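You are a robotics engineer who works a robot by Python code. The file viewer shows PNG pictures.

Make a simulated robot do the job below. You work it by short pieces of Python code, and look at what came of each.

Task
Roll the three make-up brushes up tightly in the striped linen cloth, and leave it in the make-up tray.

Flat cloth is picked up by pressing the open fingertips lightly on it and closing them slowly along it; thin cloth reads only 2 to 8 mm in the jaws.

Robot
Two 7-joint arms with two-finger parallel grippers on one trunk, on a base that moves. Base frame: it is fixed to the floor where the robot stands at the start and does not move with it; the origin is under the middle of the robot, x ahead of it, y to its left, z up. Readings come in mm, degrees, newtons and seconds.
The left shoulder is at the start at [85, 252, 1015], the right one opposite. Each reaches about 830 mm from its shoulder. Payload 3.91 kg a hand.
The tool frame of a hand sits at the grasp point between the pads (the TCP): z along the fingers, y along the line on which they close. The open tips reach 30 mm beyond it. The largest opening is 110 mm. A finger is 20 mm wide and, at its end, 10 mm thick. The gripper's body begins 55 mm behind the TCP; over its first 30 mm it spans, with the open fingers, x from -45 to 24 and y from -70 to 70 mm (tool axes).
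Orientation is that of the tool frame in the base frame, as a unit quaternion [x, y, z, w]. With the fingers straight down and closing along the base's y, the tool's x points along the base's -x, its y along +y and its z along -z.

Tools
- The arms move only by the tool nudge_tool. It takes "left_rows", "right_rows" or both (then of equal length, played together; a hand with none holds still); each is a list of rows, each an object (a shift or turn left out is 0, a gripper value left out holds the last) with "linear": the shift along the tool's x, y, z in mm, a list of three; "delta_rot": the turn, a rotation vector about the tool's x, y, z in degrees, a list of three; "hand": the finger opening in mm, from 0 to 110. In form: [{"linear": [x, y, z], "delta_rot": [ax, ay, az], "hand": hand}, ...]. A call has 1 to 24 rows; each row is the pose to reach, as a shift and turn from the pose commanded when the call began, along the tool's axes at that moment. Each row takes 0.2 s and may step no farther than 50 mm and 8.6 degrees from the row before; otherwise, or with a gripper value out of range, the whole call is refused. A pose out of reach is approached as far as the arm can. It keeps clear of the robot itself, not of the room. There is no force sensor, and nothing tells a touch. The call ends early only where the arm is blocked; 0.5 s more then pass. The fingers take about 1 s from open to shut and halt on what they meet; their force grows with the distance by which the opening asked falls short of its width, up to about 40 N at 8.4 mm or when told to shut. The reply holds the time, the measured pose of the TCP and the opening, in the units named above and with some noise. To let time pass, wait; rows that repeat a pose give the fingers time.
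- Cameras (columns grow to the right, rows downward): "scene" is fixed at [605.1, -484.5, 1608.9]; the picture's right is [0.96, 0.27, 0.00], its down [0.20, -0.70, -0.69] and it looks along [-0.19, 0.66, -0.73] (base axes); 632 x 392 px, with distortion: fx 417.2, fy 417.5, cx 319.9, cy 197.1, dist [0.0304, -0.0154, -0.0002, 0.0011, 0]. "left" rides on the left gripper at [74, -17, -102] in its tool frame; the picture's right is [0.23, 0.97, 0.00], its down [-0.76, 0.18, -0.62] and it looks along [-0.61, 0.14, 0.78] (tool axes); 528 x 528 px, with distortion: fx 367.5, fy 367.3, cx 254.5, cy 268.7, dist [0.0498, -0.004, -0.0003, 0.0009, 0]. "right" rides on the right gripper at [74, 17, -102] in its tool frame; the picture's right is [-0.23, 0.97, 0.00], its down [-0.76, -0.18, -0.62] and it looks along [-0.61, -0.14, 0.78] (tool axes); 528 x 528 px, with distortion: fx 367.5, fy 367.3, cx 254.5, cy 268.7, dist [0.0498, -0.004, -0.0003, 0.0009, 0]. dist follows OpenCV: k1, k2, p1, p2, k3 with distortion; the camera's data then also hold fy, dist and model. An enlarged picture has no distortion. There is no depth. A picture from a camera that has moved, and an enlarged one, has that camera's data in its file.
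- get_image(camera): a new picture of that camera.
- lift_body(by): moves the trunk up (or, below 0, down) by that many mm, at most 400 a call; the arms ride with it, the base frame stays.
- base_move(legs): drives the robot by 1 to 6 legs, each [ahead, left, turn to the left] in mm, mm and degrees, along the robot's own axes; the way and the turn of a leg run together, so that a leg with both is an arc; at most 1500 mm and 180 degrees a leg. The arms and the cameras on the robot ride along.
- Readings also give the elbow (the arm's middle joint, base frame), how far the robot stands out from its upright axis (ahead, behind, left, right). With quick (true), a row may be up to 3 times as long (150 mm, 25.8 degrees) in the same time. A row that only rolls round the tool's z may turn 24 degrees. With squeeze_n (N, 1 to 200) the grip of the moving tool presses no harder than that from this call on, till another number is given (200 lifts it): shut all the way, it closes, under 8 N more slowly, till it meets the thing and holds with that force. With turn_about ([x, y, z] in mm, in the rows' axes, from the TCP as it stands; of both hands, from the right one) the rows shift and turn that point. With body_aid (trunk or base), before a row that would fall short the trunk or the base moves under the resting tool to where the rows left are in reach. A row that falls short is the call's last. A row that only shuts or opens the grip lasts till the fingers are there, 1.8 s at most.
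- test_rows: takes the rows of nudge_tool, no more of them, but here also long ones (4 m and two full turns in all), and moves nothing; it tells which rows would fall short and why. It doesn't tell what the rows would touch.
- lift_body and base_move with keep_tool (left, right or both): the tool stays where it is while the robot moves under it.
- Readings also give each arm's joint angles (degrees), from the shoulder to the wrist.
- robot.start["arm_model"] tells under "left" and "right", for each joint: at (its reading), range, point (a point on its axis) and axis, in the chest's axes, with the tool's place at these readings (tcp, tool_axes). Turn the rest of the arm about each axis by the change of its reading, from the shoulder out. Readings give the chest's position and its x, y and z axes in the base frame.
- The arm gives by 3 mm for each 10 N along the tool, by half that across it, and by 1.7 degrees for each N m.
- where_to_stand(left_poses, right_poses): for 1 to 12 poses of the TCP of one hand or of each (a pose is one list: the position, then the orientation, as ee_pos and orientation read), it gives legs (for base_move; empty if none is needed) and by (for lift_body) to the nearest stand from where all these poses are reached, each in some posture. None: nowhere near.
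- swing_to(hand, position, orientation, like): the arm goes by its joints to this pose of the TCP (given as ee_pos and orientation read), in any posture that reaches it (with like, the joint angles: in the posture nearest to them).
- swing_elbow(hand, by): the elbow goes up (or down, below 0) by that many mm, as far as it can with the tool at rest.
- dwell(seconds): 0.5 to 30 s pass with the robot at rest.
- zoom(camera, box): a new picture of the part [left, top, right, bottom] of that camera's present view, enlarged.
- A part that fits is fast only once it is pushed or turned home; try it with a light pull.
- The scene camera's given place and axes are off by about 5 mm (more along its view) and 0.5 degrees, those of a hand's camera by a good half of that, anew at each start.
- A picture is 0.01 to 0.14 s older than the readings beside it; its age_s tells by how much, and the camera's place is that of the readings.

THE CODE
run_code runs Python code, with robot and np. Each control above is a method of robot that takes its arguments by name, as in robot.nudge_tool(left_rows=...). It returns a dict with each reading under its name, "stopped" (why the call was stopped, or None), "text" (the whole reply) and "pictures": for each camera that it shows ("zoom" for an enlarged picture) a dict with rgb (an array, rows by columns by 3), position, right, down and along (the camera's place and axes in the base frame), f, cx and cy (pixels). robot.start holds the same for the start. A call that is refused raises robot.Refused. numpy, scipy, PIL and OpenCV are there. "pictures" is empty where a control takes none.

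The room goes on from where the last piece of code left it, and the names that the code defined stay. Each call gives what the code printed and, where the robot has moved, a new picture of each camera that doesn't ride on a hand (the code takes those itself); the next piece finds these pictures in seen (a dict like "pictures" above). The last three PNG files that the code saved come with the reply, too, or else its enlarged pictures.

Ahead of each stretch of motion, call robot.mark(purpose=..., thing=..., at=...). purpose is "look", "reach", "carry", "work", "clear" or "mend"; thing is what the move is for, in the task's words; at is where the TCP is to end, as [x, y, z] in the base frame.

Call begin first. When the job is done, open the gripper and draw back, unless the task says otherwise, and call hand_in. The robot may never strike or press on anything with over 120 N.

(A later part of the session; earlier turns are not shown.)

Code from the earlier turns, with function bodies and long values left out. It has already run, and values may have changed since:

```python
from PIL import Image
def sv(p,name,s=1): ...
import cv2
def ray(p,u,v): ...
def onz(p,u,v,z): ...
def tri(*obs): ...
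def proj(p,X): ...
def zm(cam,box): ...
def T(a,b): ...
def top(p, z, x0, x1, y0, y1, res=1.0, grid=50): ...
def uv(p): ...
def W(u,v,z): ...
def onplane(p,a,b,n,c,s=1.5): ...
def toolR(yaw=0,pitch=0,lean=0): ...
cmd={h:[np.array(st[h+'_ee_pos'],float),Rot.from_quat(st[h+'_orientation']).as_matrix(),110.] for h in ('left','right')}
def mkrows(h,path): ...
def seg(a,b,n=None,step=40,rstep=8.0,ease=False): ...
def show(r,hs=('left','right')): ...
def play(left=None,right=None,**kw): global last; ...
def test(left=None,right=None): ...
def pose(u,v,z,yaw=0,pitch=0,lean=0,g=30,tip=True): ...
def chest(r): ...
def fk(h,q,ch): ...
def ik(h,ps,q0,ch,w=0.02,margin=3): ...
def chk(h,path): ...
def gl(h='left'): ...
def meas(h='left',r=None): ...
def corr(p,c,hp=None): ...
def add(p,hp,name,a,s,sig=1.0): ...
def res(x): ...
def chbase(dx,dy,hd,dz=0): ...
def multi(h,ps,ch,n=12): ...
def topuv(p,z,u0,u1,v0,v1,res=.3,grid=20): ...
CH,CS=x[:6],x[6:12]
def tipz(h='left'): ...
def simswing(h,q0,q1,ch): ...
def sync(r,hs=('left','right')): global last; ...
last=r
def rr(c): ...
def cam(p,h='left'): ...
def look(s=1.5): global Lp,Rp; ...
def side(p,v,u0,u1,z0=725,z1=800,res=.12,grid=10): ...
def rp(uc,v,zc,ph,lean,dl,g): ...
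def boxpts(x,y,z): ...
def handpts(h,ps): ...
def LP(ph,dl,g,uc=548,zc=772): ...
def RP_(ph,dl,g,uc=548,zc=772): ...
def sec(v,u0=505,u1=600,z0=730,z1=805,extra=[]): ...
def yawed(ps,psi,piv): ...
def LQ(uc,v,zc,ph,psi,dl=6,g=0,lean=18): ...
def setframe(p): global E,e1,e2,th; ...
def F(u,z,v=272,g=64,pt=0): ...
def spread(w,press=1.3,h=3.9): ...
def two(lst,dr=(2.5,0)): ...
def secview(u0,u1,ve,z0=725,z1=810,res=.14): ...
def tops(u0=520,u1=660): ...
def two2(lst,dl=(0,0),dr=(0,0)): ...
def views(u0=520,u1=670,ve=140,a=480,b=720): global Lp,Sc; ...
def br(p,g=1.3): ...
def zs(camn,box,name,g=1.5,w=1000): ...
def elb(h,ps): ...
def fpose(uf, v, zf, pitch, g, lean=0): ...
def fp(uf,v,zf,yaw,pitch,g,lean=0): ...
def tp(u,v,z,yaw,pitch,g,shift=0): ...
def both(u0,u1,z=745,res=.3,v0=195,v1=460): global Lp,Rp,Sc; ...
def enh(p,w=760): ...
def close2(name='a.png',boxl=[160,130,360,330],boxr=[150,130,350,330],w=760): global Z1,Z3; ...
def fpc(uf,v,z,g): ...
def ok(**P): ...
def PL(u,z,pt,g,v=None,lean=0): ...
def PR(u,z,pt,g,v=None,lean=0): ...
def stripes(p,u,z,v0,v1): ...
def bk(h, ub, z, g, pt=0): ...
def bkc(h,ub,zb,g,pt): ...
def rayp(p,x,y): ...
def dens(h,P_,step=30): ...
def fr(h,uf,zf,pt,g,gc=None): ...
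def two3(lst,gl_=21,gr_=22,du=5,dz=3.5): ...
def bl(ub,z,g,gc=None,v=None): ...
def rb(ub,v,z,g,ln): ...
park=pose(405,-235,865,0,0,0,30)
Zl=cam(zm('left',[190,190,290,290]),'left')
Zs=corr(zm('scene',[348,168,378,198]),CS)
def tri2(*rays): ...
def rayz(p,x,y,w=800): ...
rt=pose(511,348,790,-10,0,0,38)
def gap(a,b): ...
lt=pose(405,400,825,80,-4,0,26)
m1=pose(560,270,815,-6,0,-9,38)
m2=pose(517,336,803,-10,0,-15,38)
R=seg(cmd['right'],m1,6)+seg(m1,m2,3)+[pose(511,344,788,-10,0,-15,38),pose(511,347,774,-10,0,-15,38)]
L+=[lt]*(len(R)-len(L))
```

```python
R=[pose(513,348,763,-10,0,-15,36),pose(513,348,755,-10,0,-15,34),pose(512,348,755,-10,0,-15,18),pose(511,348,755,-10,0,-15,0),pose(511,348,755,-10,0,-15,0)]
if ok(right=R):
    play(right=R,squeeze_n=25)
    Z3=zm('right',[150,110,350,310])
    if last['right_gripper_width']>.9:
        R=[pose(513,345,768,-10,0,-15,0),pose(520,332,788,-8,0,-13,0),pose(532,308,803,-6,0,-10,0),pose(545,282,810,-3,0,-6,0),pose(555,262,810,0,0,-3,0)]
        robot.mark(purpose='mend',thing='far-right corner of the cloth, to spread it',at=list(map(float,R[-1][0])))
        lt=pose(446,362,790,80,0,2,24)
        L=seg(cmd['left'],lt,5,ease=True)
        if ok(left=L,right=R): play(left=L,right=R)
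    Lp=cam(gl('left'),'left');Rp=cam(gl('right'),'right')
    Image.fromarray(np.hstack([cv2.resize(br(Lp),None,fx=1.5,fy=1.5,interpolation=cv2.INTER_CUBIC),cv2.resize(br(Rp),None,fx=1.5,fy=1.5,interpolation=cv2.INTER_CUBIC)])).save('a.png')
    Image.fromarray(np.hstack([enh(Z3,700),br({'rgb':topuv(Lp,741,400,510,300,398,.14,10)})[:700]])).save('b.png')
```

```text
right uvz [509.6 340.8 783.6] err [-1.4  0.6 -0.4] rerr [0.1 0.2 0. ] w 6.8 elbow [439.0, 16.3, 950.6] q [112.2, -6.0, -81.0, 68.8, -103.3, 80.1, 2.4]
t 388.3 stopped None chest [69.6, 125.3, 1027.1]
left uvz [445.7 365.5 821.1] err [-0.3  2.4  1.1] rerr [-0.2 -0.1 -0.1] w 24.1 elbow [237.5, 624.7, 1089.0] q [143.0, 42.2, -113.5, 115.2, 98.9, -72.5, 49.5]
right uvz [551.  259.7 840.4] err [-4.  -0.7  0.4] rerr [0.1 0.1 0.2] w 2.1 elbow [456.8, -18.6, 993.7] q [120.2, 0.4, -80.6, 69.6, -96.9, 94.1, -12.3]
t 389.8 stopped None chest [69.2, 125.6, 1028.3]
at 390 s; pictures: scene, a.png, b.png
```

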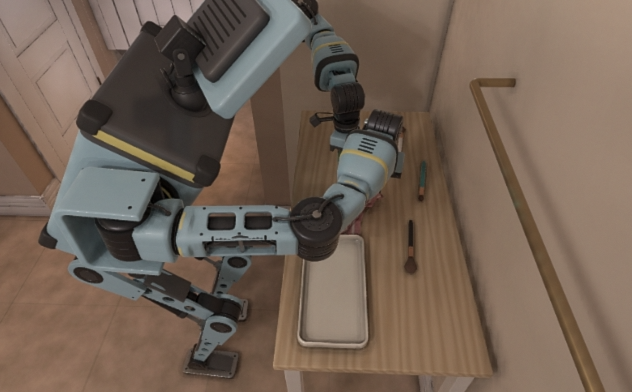

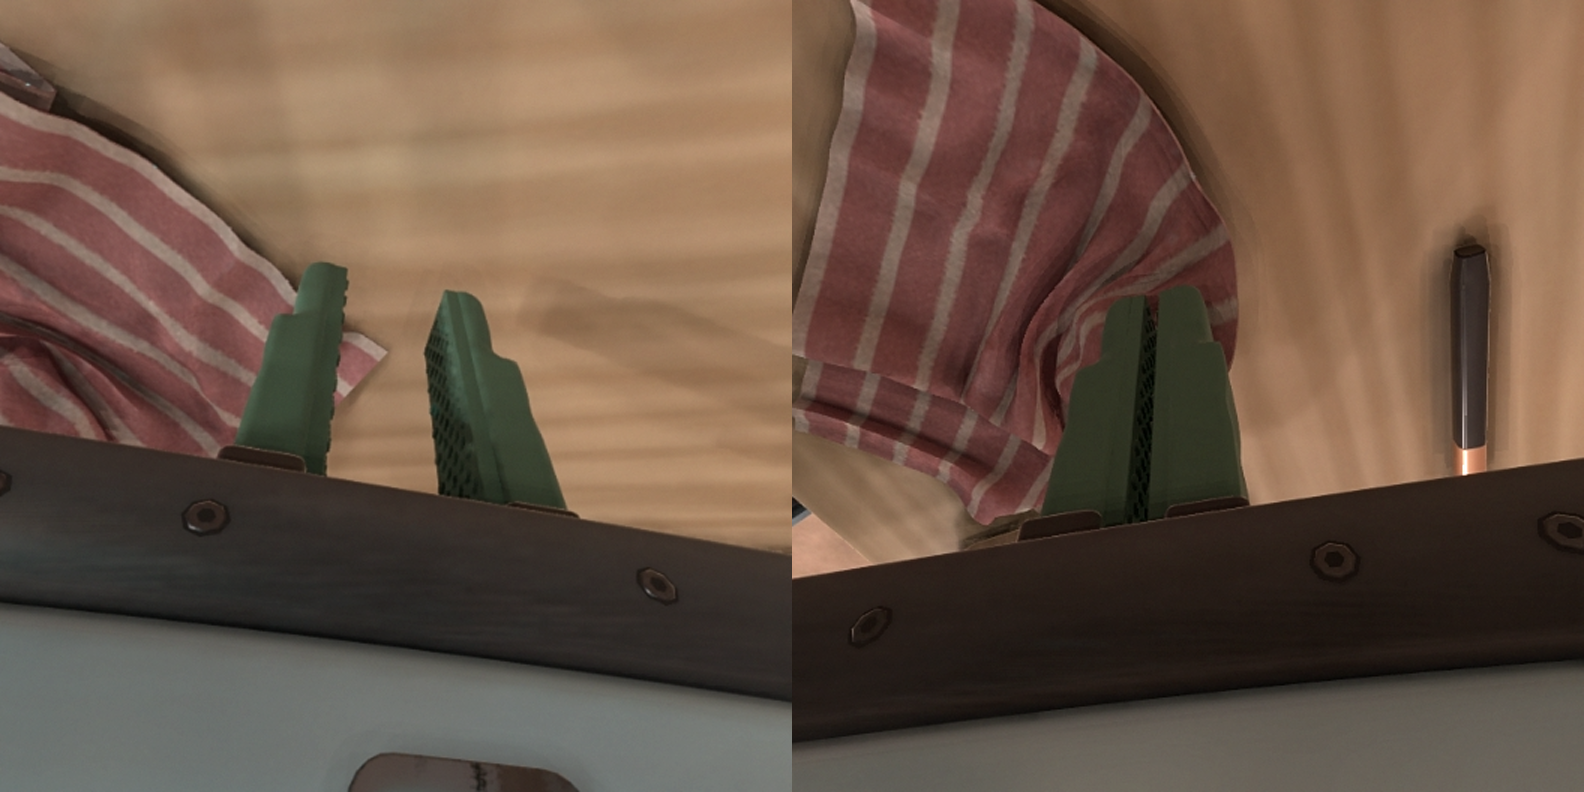

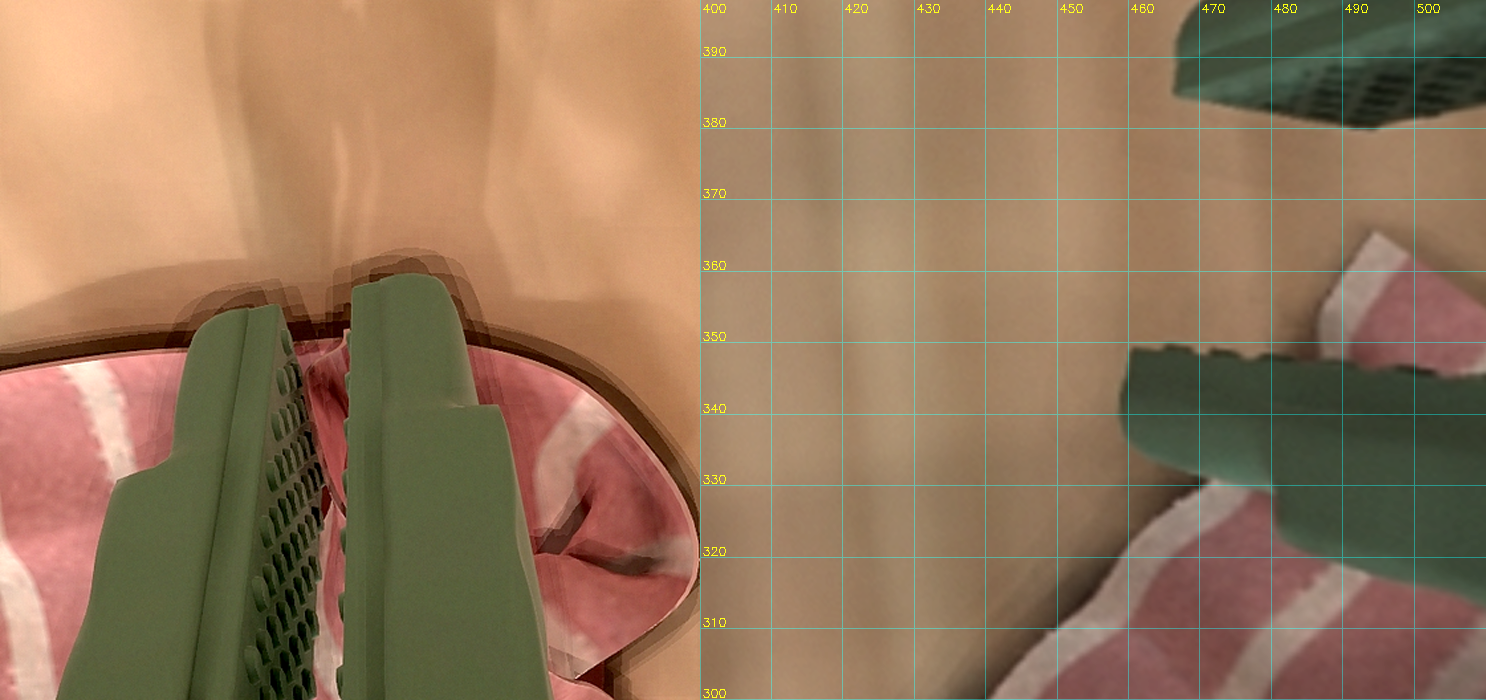

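```python
Z3=cam(zm('right',[120,100,340,330]),'right'); Image.fromarray(enh(Z3,900)).save('a.png')
zs('scene',[320,160,410,245],'c.png',1.5,900)
Image.fromarray(np.hstack([br({'rgb':topuv(Lp,741,400,600,200,398,.3,10)}),br({'rgb':topuv(Rp,745,400,600,200,398,.3,10)})])).save('b.png')
```

```text
at 390 s; pictures: a.png, c.png, b.png
```

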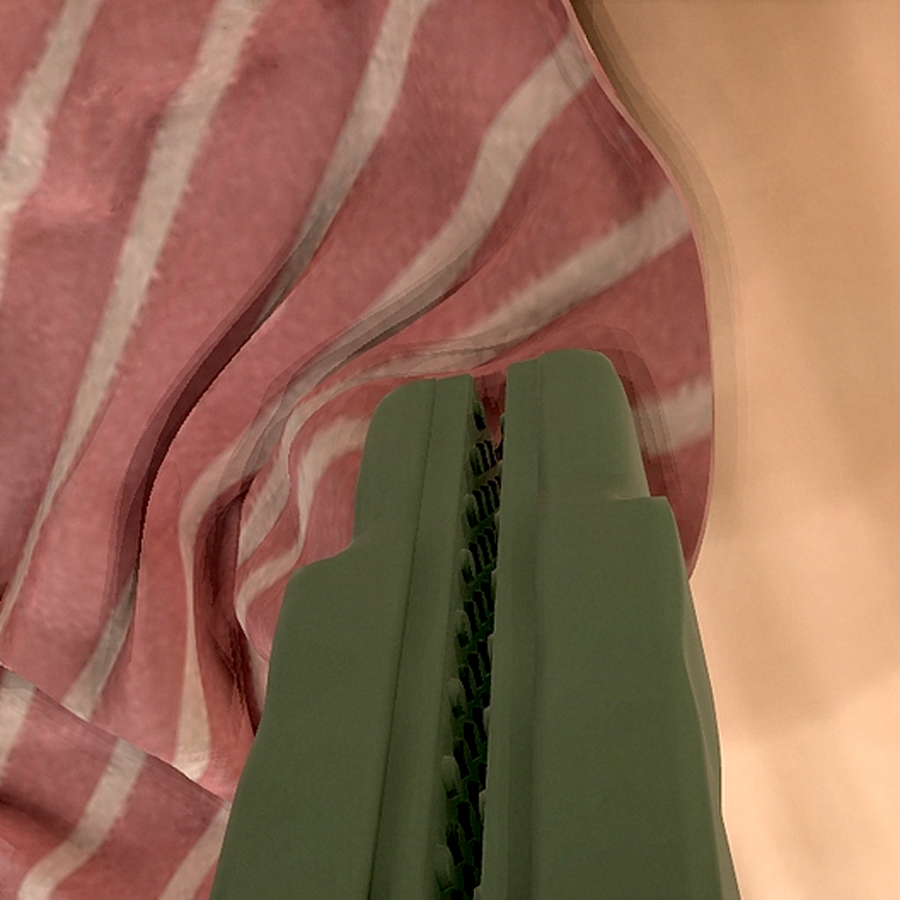

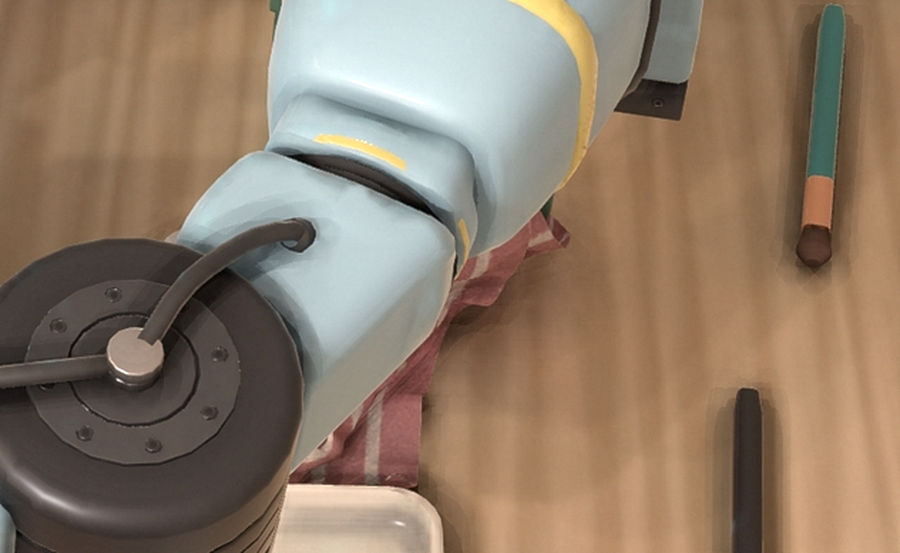

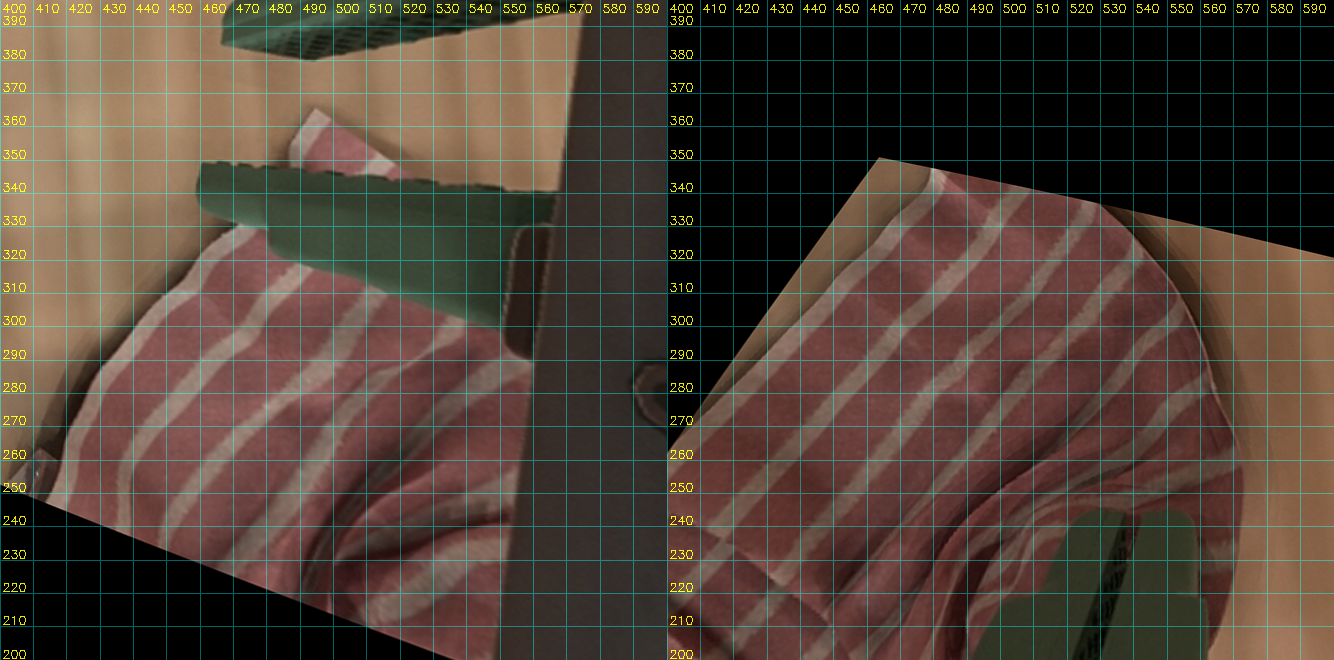

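```python
def fpy(u,v,z,yaw,g,gc=None,pt=0,ln=0):
    R_=toolR(yaw,pt,ln); p=W(u,v,z)+max(g,2)/2*R_[:,1]
    return [p-30*R_[:,2],R_,g if gc is None else gc]
print(uv(toolR(51,3,5)[:,1]))
a=(496.5,346.5)
L=[fpy(a[0]-28,a[1]+4,784,73,24,ln=3),fpy(a[0]-14,a[1]+2,776,66,24,ln=4),fpy(a[0]-4,a[1],766,59,24,ln=5),fpy(a[0],a[1],754,53,24,ln=6),fpy(a[0],a[1],746,51,24,ln=6),fpy(a[0],a[1],741.8,51,22,ln=6)]
L+=[fpy(a[0],a[1],z,51,g,ln=6) for g,z in ((17,740.8),(12,740.2),(7,740),(0,740),(0,740))]
print([gap(x,cmd['right']) for x in L[::3]],chk('left',L))
if ok(left=L):
    robot.mark(purpose='mend',thing='far-left corner of the cloth, to spread it',at=list(map(float,L[-1][0])))
    play(left=L,squeeze_n=25)
    print(tipz('left'))
    close2('c.png')
```

```text
[ 0.6  0.8 -0.1]
[np.float64(28.4), np.float64(19.2), np.float64(23.6), np.float64(22.5)] (11, [np.float64(26.842934437644594), np.float64(7.070979835191203)])
left uvz [496.5 352.4 772.6] err [-0.6  2.   2.8] rerr [-0.1 -0.2 -0.1] w 1.3 elbow [265.3, 606.8, 1052.1] q [134.2, 36.9, -111.7, 102.5, 97.7, -67.8, 13.7]
t 392.4 stopped None chest [69.1, 125.1, 1027.2]
[496.6 349.2 742.8]
at 392 s; pictures: scene, c.png
```

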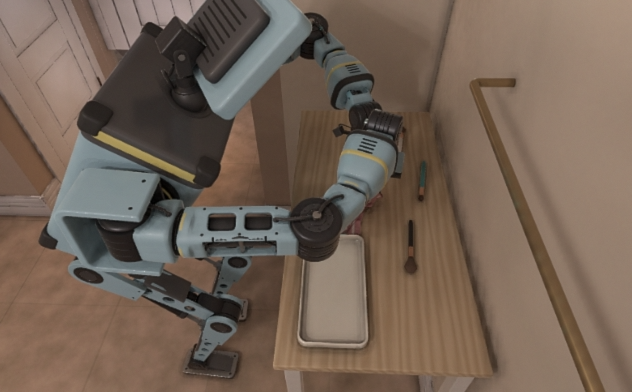

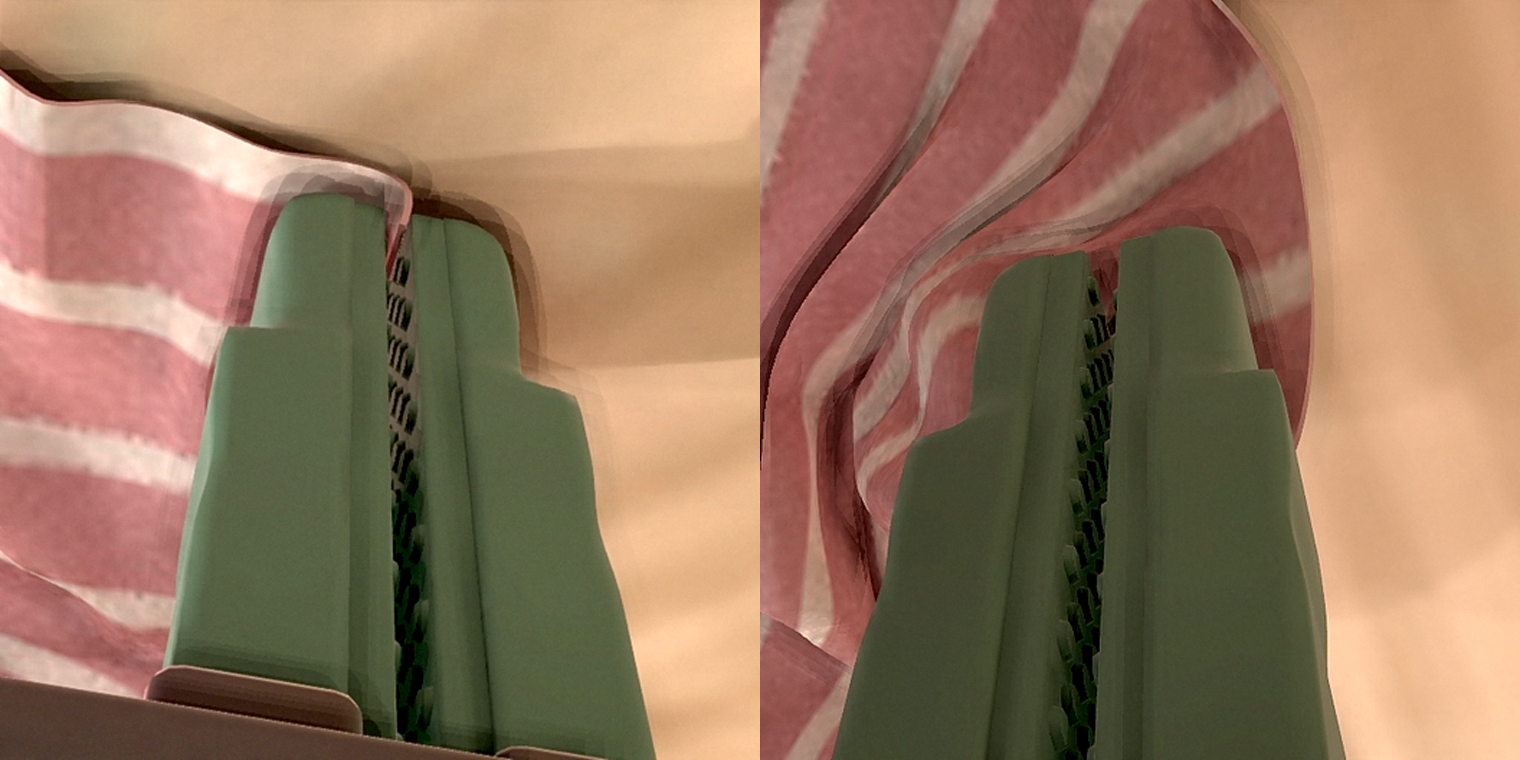

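```python
for u,z,pt in ((380,1005,0),(380,1005,25),(400,1005,15),(420,1005,0),(360,985,30)):
    a=pose(u,424,z,0,pt,0,0); b=pose(u,238,z,0,pt,0,0)
    print(u,z,pt,elb('left',a),elb('right',b))
    m1=pose(500,410,880,20,0,0,0); m2=pose(520,238,880,0,0,0,0)
    print(ok(left=seg(cmd['left'],m1,6)+seg(m1,a,8),right=seg(cmd['right'],m2,6)+seg(m2,b,8)))
```

```text
380 1005 0 (array([ 301.,  608., 1136.]), array([ 158.,   54.,  -91.,  115.,  119., -104.,  -35.]), np.float64(0.01)) (array([ 428., -119., 1113.]), array([140.,  -0., -69.,  93., -73., 110.,  18.]), np.float64(0.01))
True
380 1005 25 (array([ 332.,  561., 1169.]), array([ 163.,   43., -109.,   98.,  136., -112.,  -44.]), np.float64(0.02)) (array([ 438., -119., 1074.]), array([133.,  -1., -66.,  79., -59., 112.,  13.]), np.float64(0.01))
True
400 1005 15 (array([ 338.,  573., 1142.]), array([ 155.,   46.,  -95.,  100.,  126., -112.,  -40.]), np.float64(0.01)) (array([ 435., -120., 1089.]), array([136.,  -0., -67.,  81., -66., 112.,  11.]), np.float64(0.01))
True
420 1005 0 (array([ 321.,  590., 1140.]), array([ 157.,   50.,  -93.,  108.,  116., -104.,  -39.]), np.float64(0.01)) (array([ 430., -123., 1107.]), array([139.,   0., -69.,  86., -76., 111.,  11.]), np.float64(0.01))
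True
360 985 30 (array([ 333.,  567., 1158.]), array([ 161.,   44., -110.,  102.,  137., -112.,  -42.]), np.float64(0.02)) (array([ 441., -123., 1053.]), array([129.,   0., -67.,  83., -57., 109.,  15.]), np.float64(0.01))
True
at 392 s; pictures: scene
```

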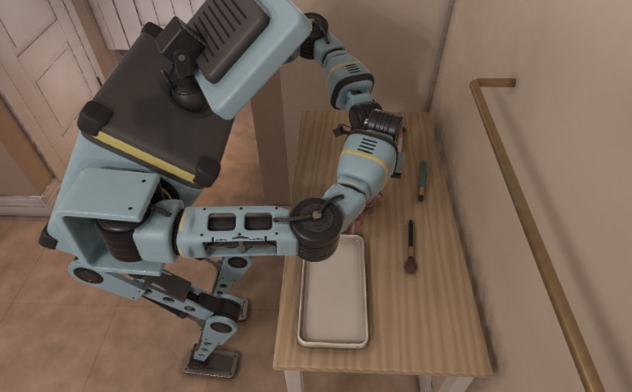

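```python
m1=pose(497,385,815,35,0,3,0); m2=pose(540,246,835,0,0,0,0)
n1=pose(490,418,900,10,0,0,0); n2=pose(500,238,900,0,0,0,0)
o1=pose(450,424,980,0,0,0,0); o2=pose(450,238,980,0,0,0,0)
a=pose(385,424,1008,0,0,0,0); b=pose(385,238,1008,0,0,0,0)
L=seg(cmd['left'],m1,4)+seg(m1,n1,4)+seg(n1,o1,4)+seg(o1,a,4)
R=seg(cmd['right'],m2,4)+seg(m2,n2,4)+seg(n2,o2,4)+seg(o2,b,4)
print([round(float(np.linalg.norm(x[0]-y[0]))) for x,y in zip(L,R)])
if ok(left=L,right=R):
    robot.mark(purpose='mend',thing='lift the cloth to spread it',at=list(map(float,L[-1][0])))
    play(left=L,right=R)
    Lp=cam(gl('left'),'left');Rp=cam(gl('right'),'right')
    Image.fromarray(np.hstack([cv2.resize(br(Lp),None,fx=1.5,fy=1.5,interpolation=cv2.INTER_CUBIC),cv2.resize(br(Rp),None,fx=1.5,fy=1.5,interpolation=cv2.INTER_CUBIC)])).save('a.png')
    zs('scene',[260,80,420,245],'c.png',1.5,1000)
```

```text
[130, 134, 140, 148, 155, 163, 171, 180, 182, 183, 185, 186, 186, 186, 186, 186]
left uvz [ 384.5  421.9 1039.7] err [-0.5 -2.1  1.7] rerr [-1.3  0.  -0.1] w 1.5 elbow [153.6, 661.5, 1140.6] q [159.1, 53.8, -92.6, 114.1, 120.1, -103.1, -35.7]
right uvz [ 382.3  243.5 1037. ] err [-2.7  5.5 -1. ] rerr [1.5 0.1 0.2] w 2.1 elbow [439.2, -28.2, 1144.2] q [145.9, 1.6, -75.0, 92.3, -68.0, 102.2, 15.4]
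t 396.1 stopped None chest [69.6, 125.1, 1027.2]
at 398 s; pictures: scene, a.png, c.png
```

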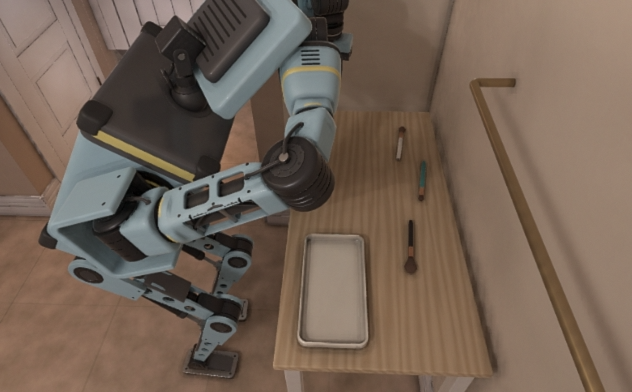

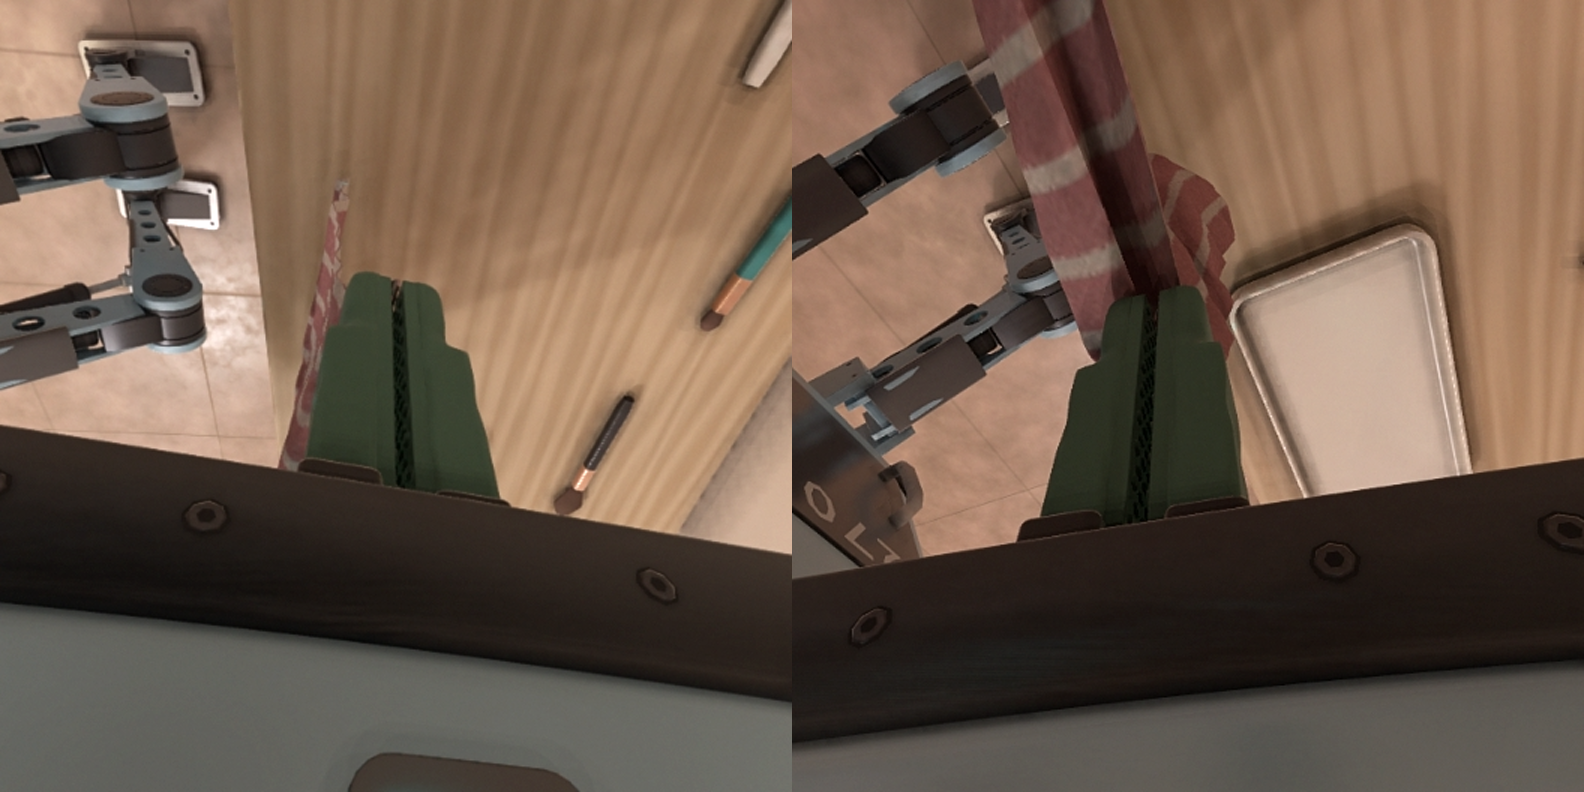

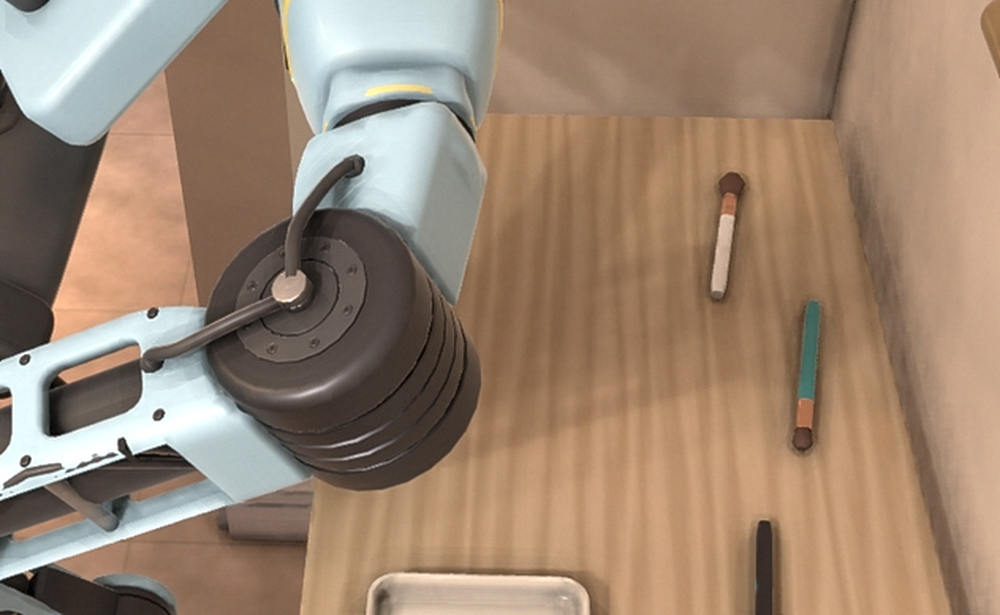

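```python
Sc=corr(zm('scene',[385,115,445,280]),CS)
Image.fromarray(br({'rgb':topuv(Sc,744,560,720,60,660,.7,20)},1.5)).save('b.png')
VL,VR=426,252
way=[(372,1006),(358,1001),(352,993),(366,975),(392,947),(420,918),(448,890),(476,862),(504,835),(532,809),(558,787),(582,769),(602,757),(616,750),(622,747)]
L=[PL(u,z,0,0) for u,z in way]; R=[PR(u,z,0,0) for u,z in way]
print(chk('left',L),chk('right',R),elb('left',L[2]))
if ok(left=L,right=R):
    robot.mark(purpose='mend',thing='lay the cloth out flat',at=list(map(float,L[-1][0])))
    play(left=L,right=R)
    print(tipz('left'),tipz('right'))
    Lp=cam(gl('left'),'left');Rp=cam(gl('right'),'right')
    Image.fromarray(np.hstack([cv2.resize(br(Lp),None,fx=1.5,fy=1.5,interpolation=cv2.INTER_CUBIC),cv2.resize(br(Rp),None,fx=1.5,fy=1.5,interpolation=cv2.INTER_CUBIC)])).save('a.png')
    zs('scene',[300,140,440,245],'c.png',1.5,1000)
```

```text
(15, [np.float64(40.31128874149273), 0]) (15, [np.float64(40.311288741492774), 0]) (array([ 284.,  622., 1130.]), array([ 160.,   58.,  -93.,  122.,  121., -103.,  -32.]), np.float64(0.0))
left uvz [622.7 425.9 780. ] err [ 0.7 -0.1  3. ] rerr [-0.6  0.3 -0.3] w 1.5 elbow [308.9, 560.6, 1013.4] q [125.4, 26.2, -100.4, 63.6, 95.5, -81.0, -62.8]
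right uvz [619.6 252.8 777.1] err [-2.4  0.8  0.1] rerr [0.7 0.1 0.2] w 2.1 elbow [443.7, 25.5, 994.3] q [121.4, -7.3, -94.4, 43.8, -89.0, 84.5, -29.6]
t 402.3 stopped None chest [69.6, 125.1, 1027.0]
[622.6 425.6 750. ] [619.5 253.1 747.1]
at 402 s; pictures: scene, b.png, a.png, c.png
```

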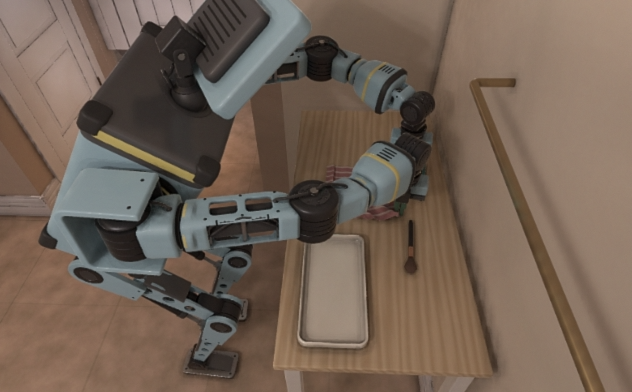

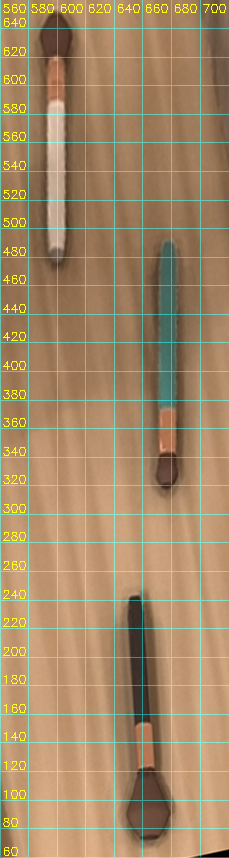

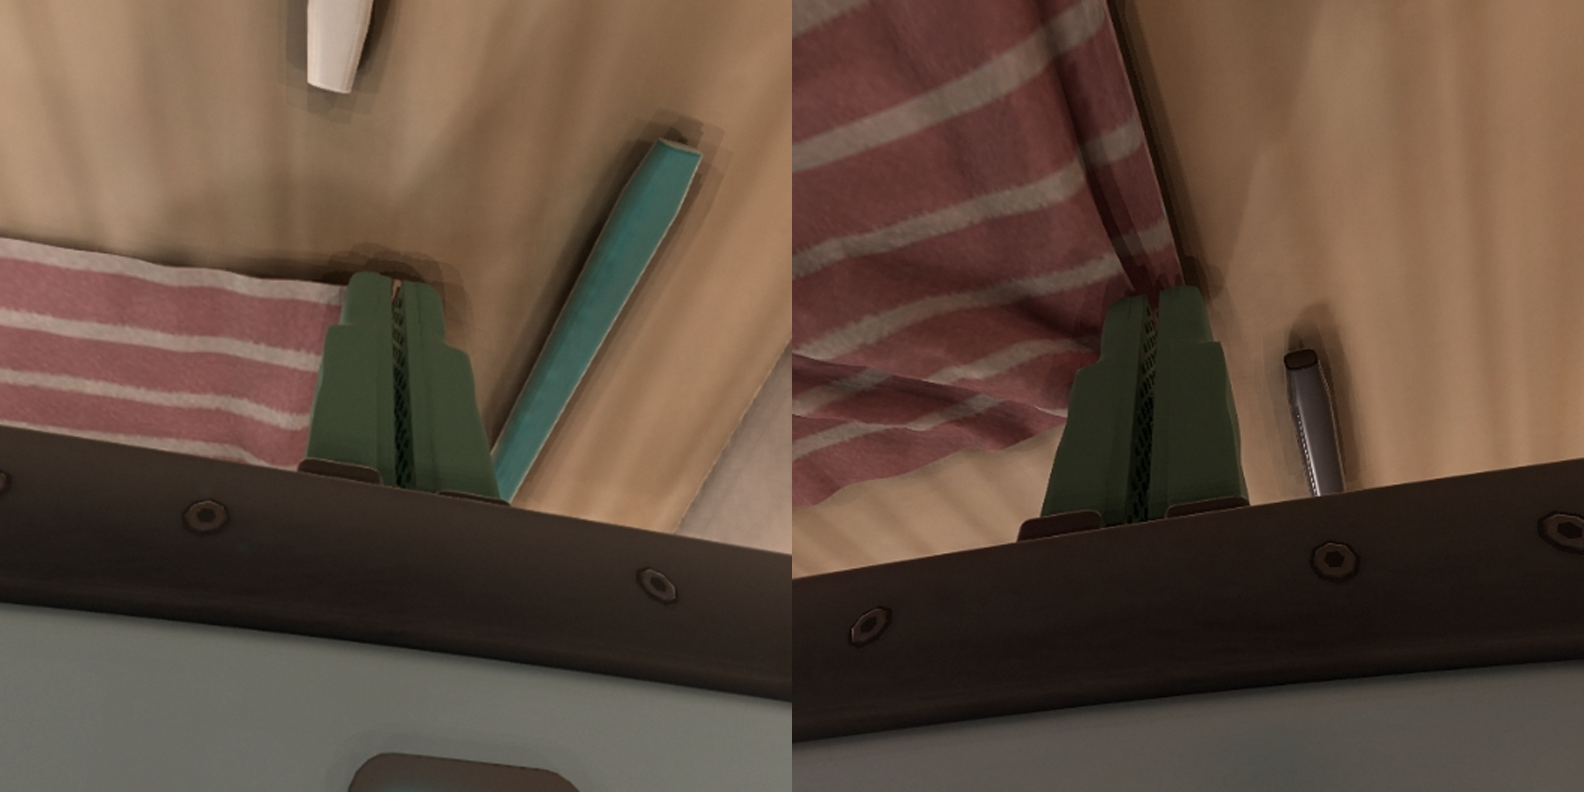

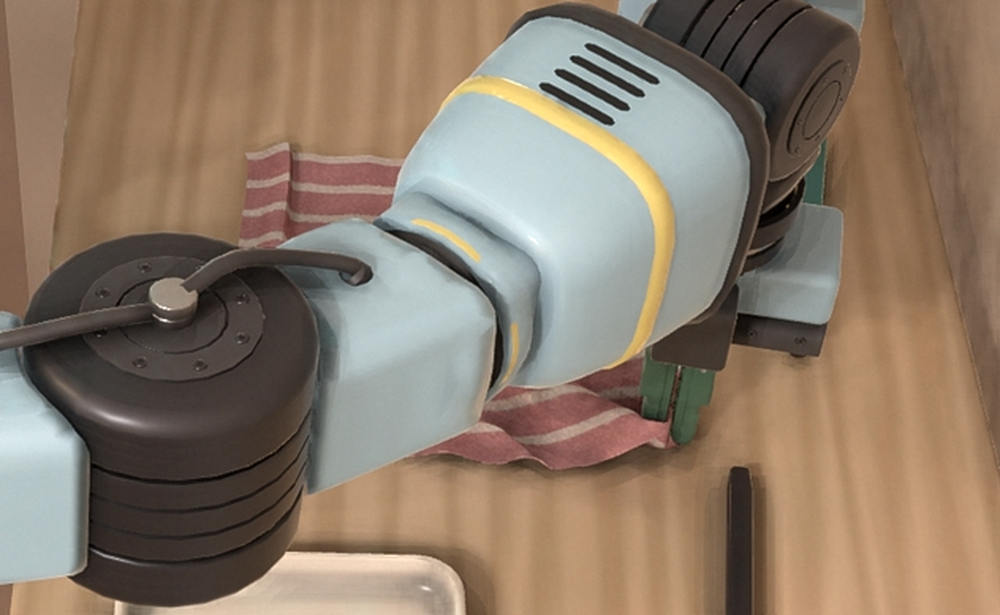

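```python
both(360,720,z=740,res=.5,v0=180,v1=520)
zs('scene',[200,40,440,220],'c.png')
print(tipz('left'),tipz('right'))
```

```text
[622.6 425.6 750. ] [619.5 253.1 747.1]
at 402 s; pictures: a.png, b.png, c.png
```

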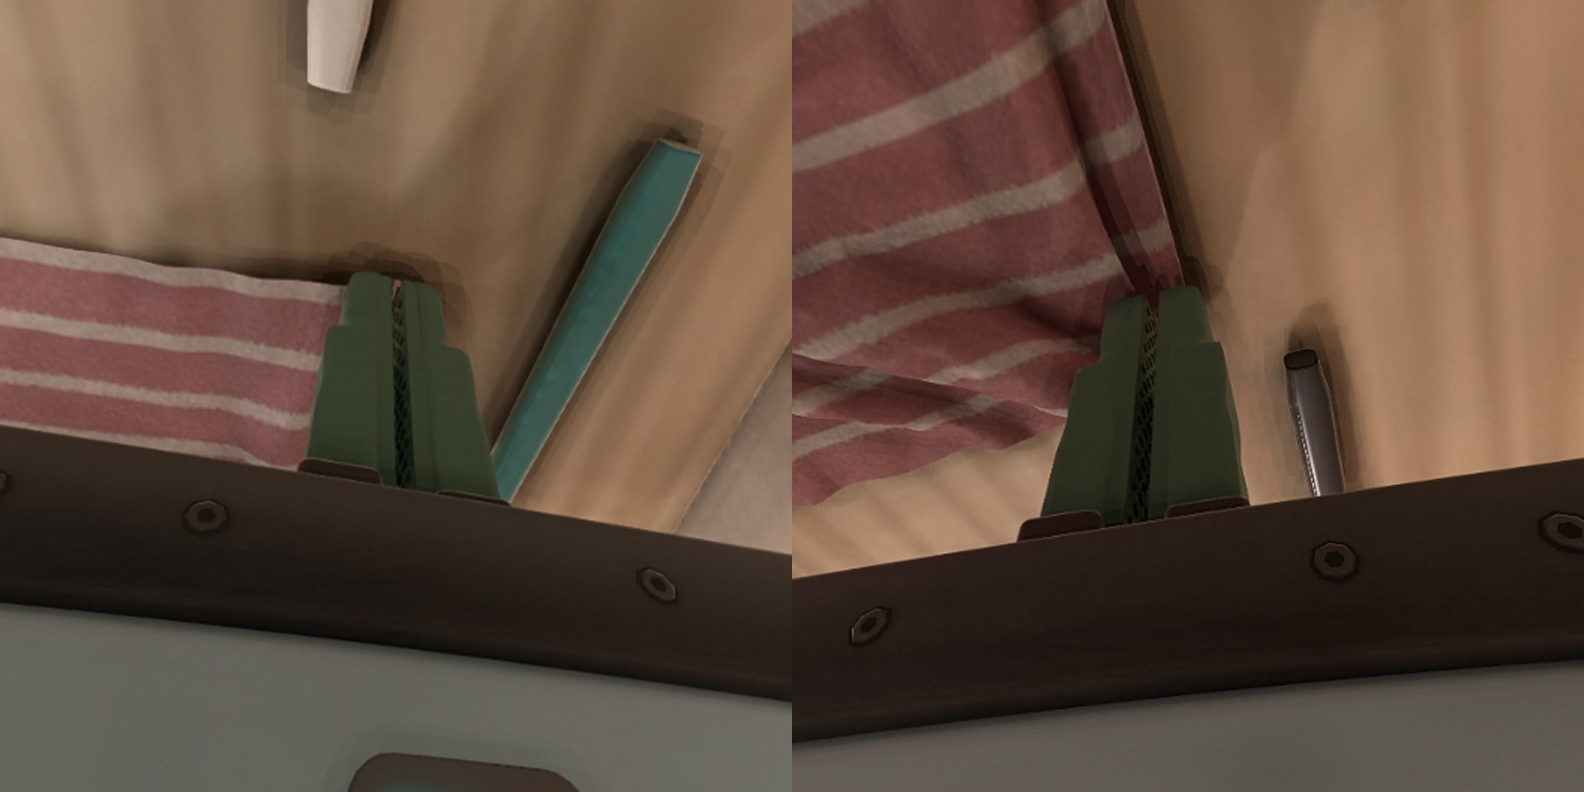

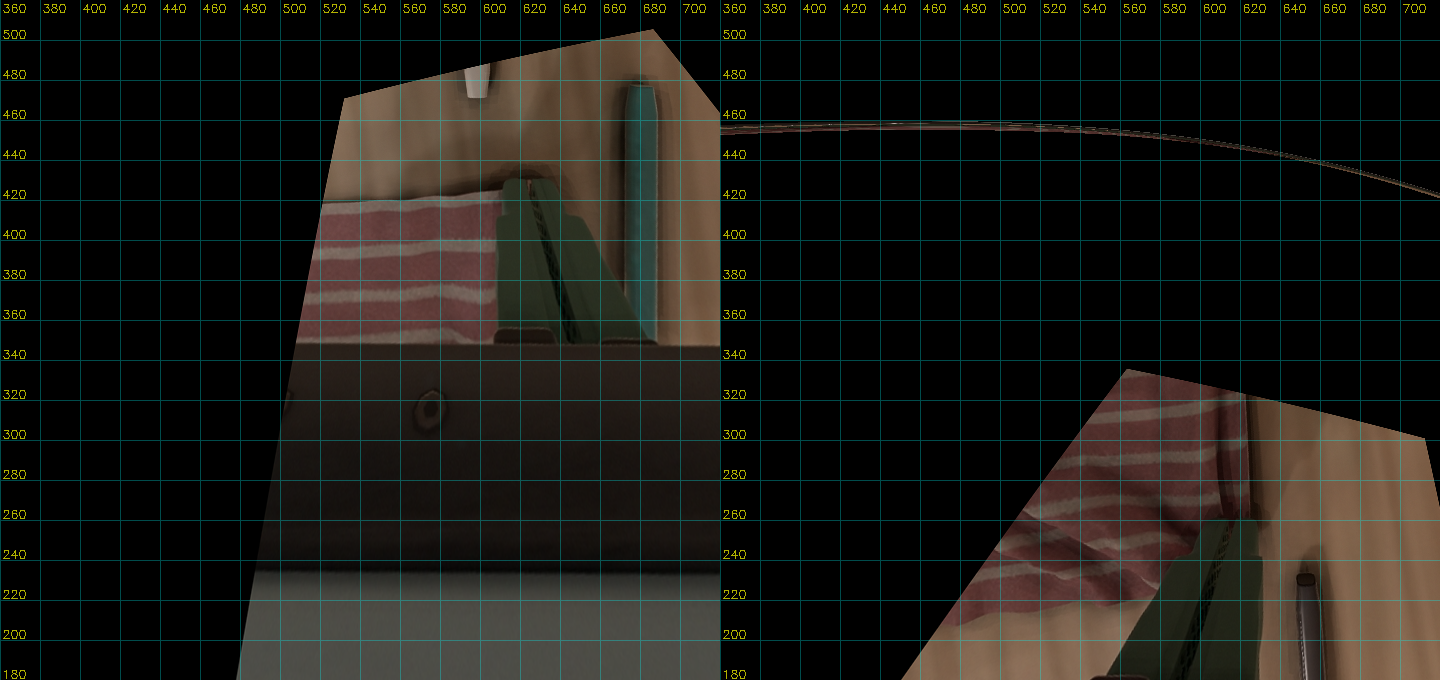

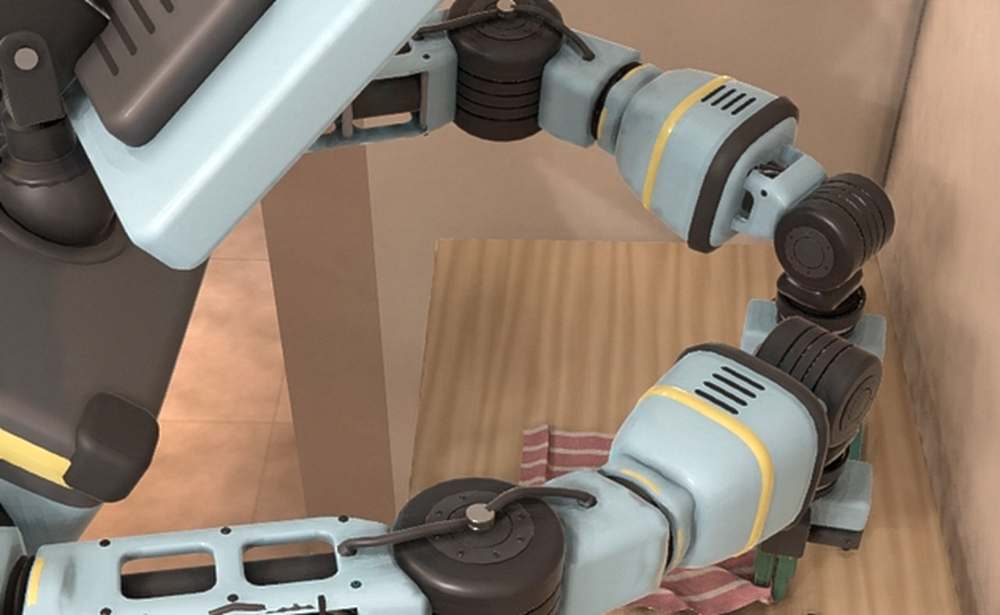

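```python
robot.mark(purpose='clear',thing='striped linen cloth',at=park[0].tolist())
a=cmd['right']
p1=PR(622,748,0,22,v=252)
p2=PR(624,790,0,26,v=245)
P=[p1,p1]+seg(p1,p2,2)+seg(p2,PR(600,830,0,30,v=200),2)
if ok(right=P): r=play(right=P)
both(440,720,z=740,res=.4,v0=150,v1=400)
zs('scene',[280,100,440,260],'c.png')
```

```text
right uvz [596.9 201.1 860.5] err [-3.1  1.1  0.5] rerr [ 0.2 -0.2  0.1] w 30.1 elbow [471.2, -52.7, 1040.1] q [129.1, 6.6, -90.9, 67.3, -86.0, 91.0, -20.0]
t 403.9 stopped None chest [69.7, 125.2, 1027.0]
at 404 s; pictures: scene, a.png, b.png, c.png
```

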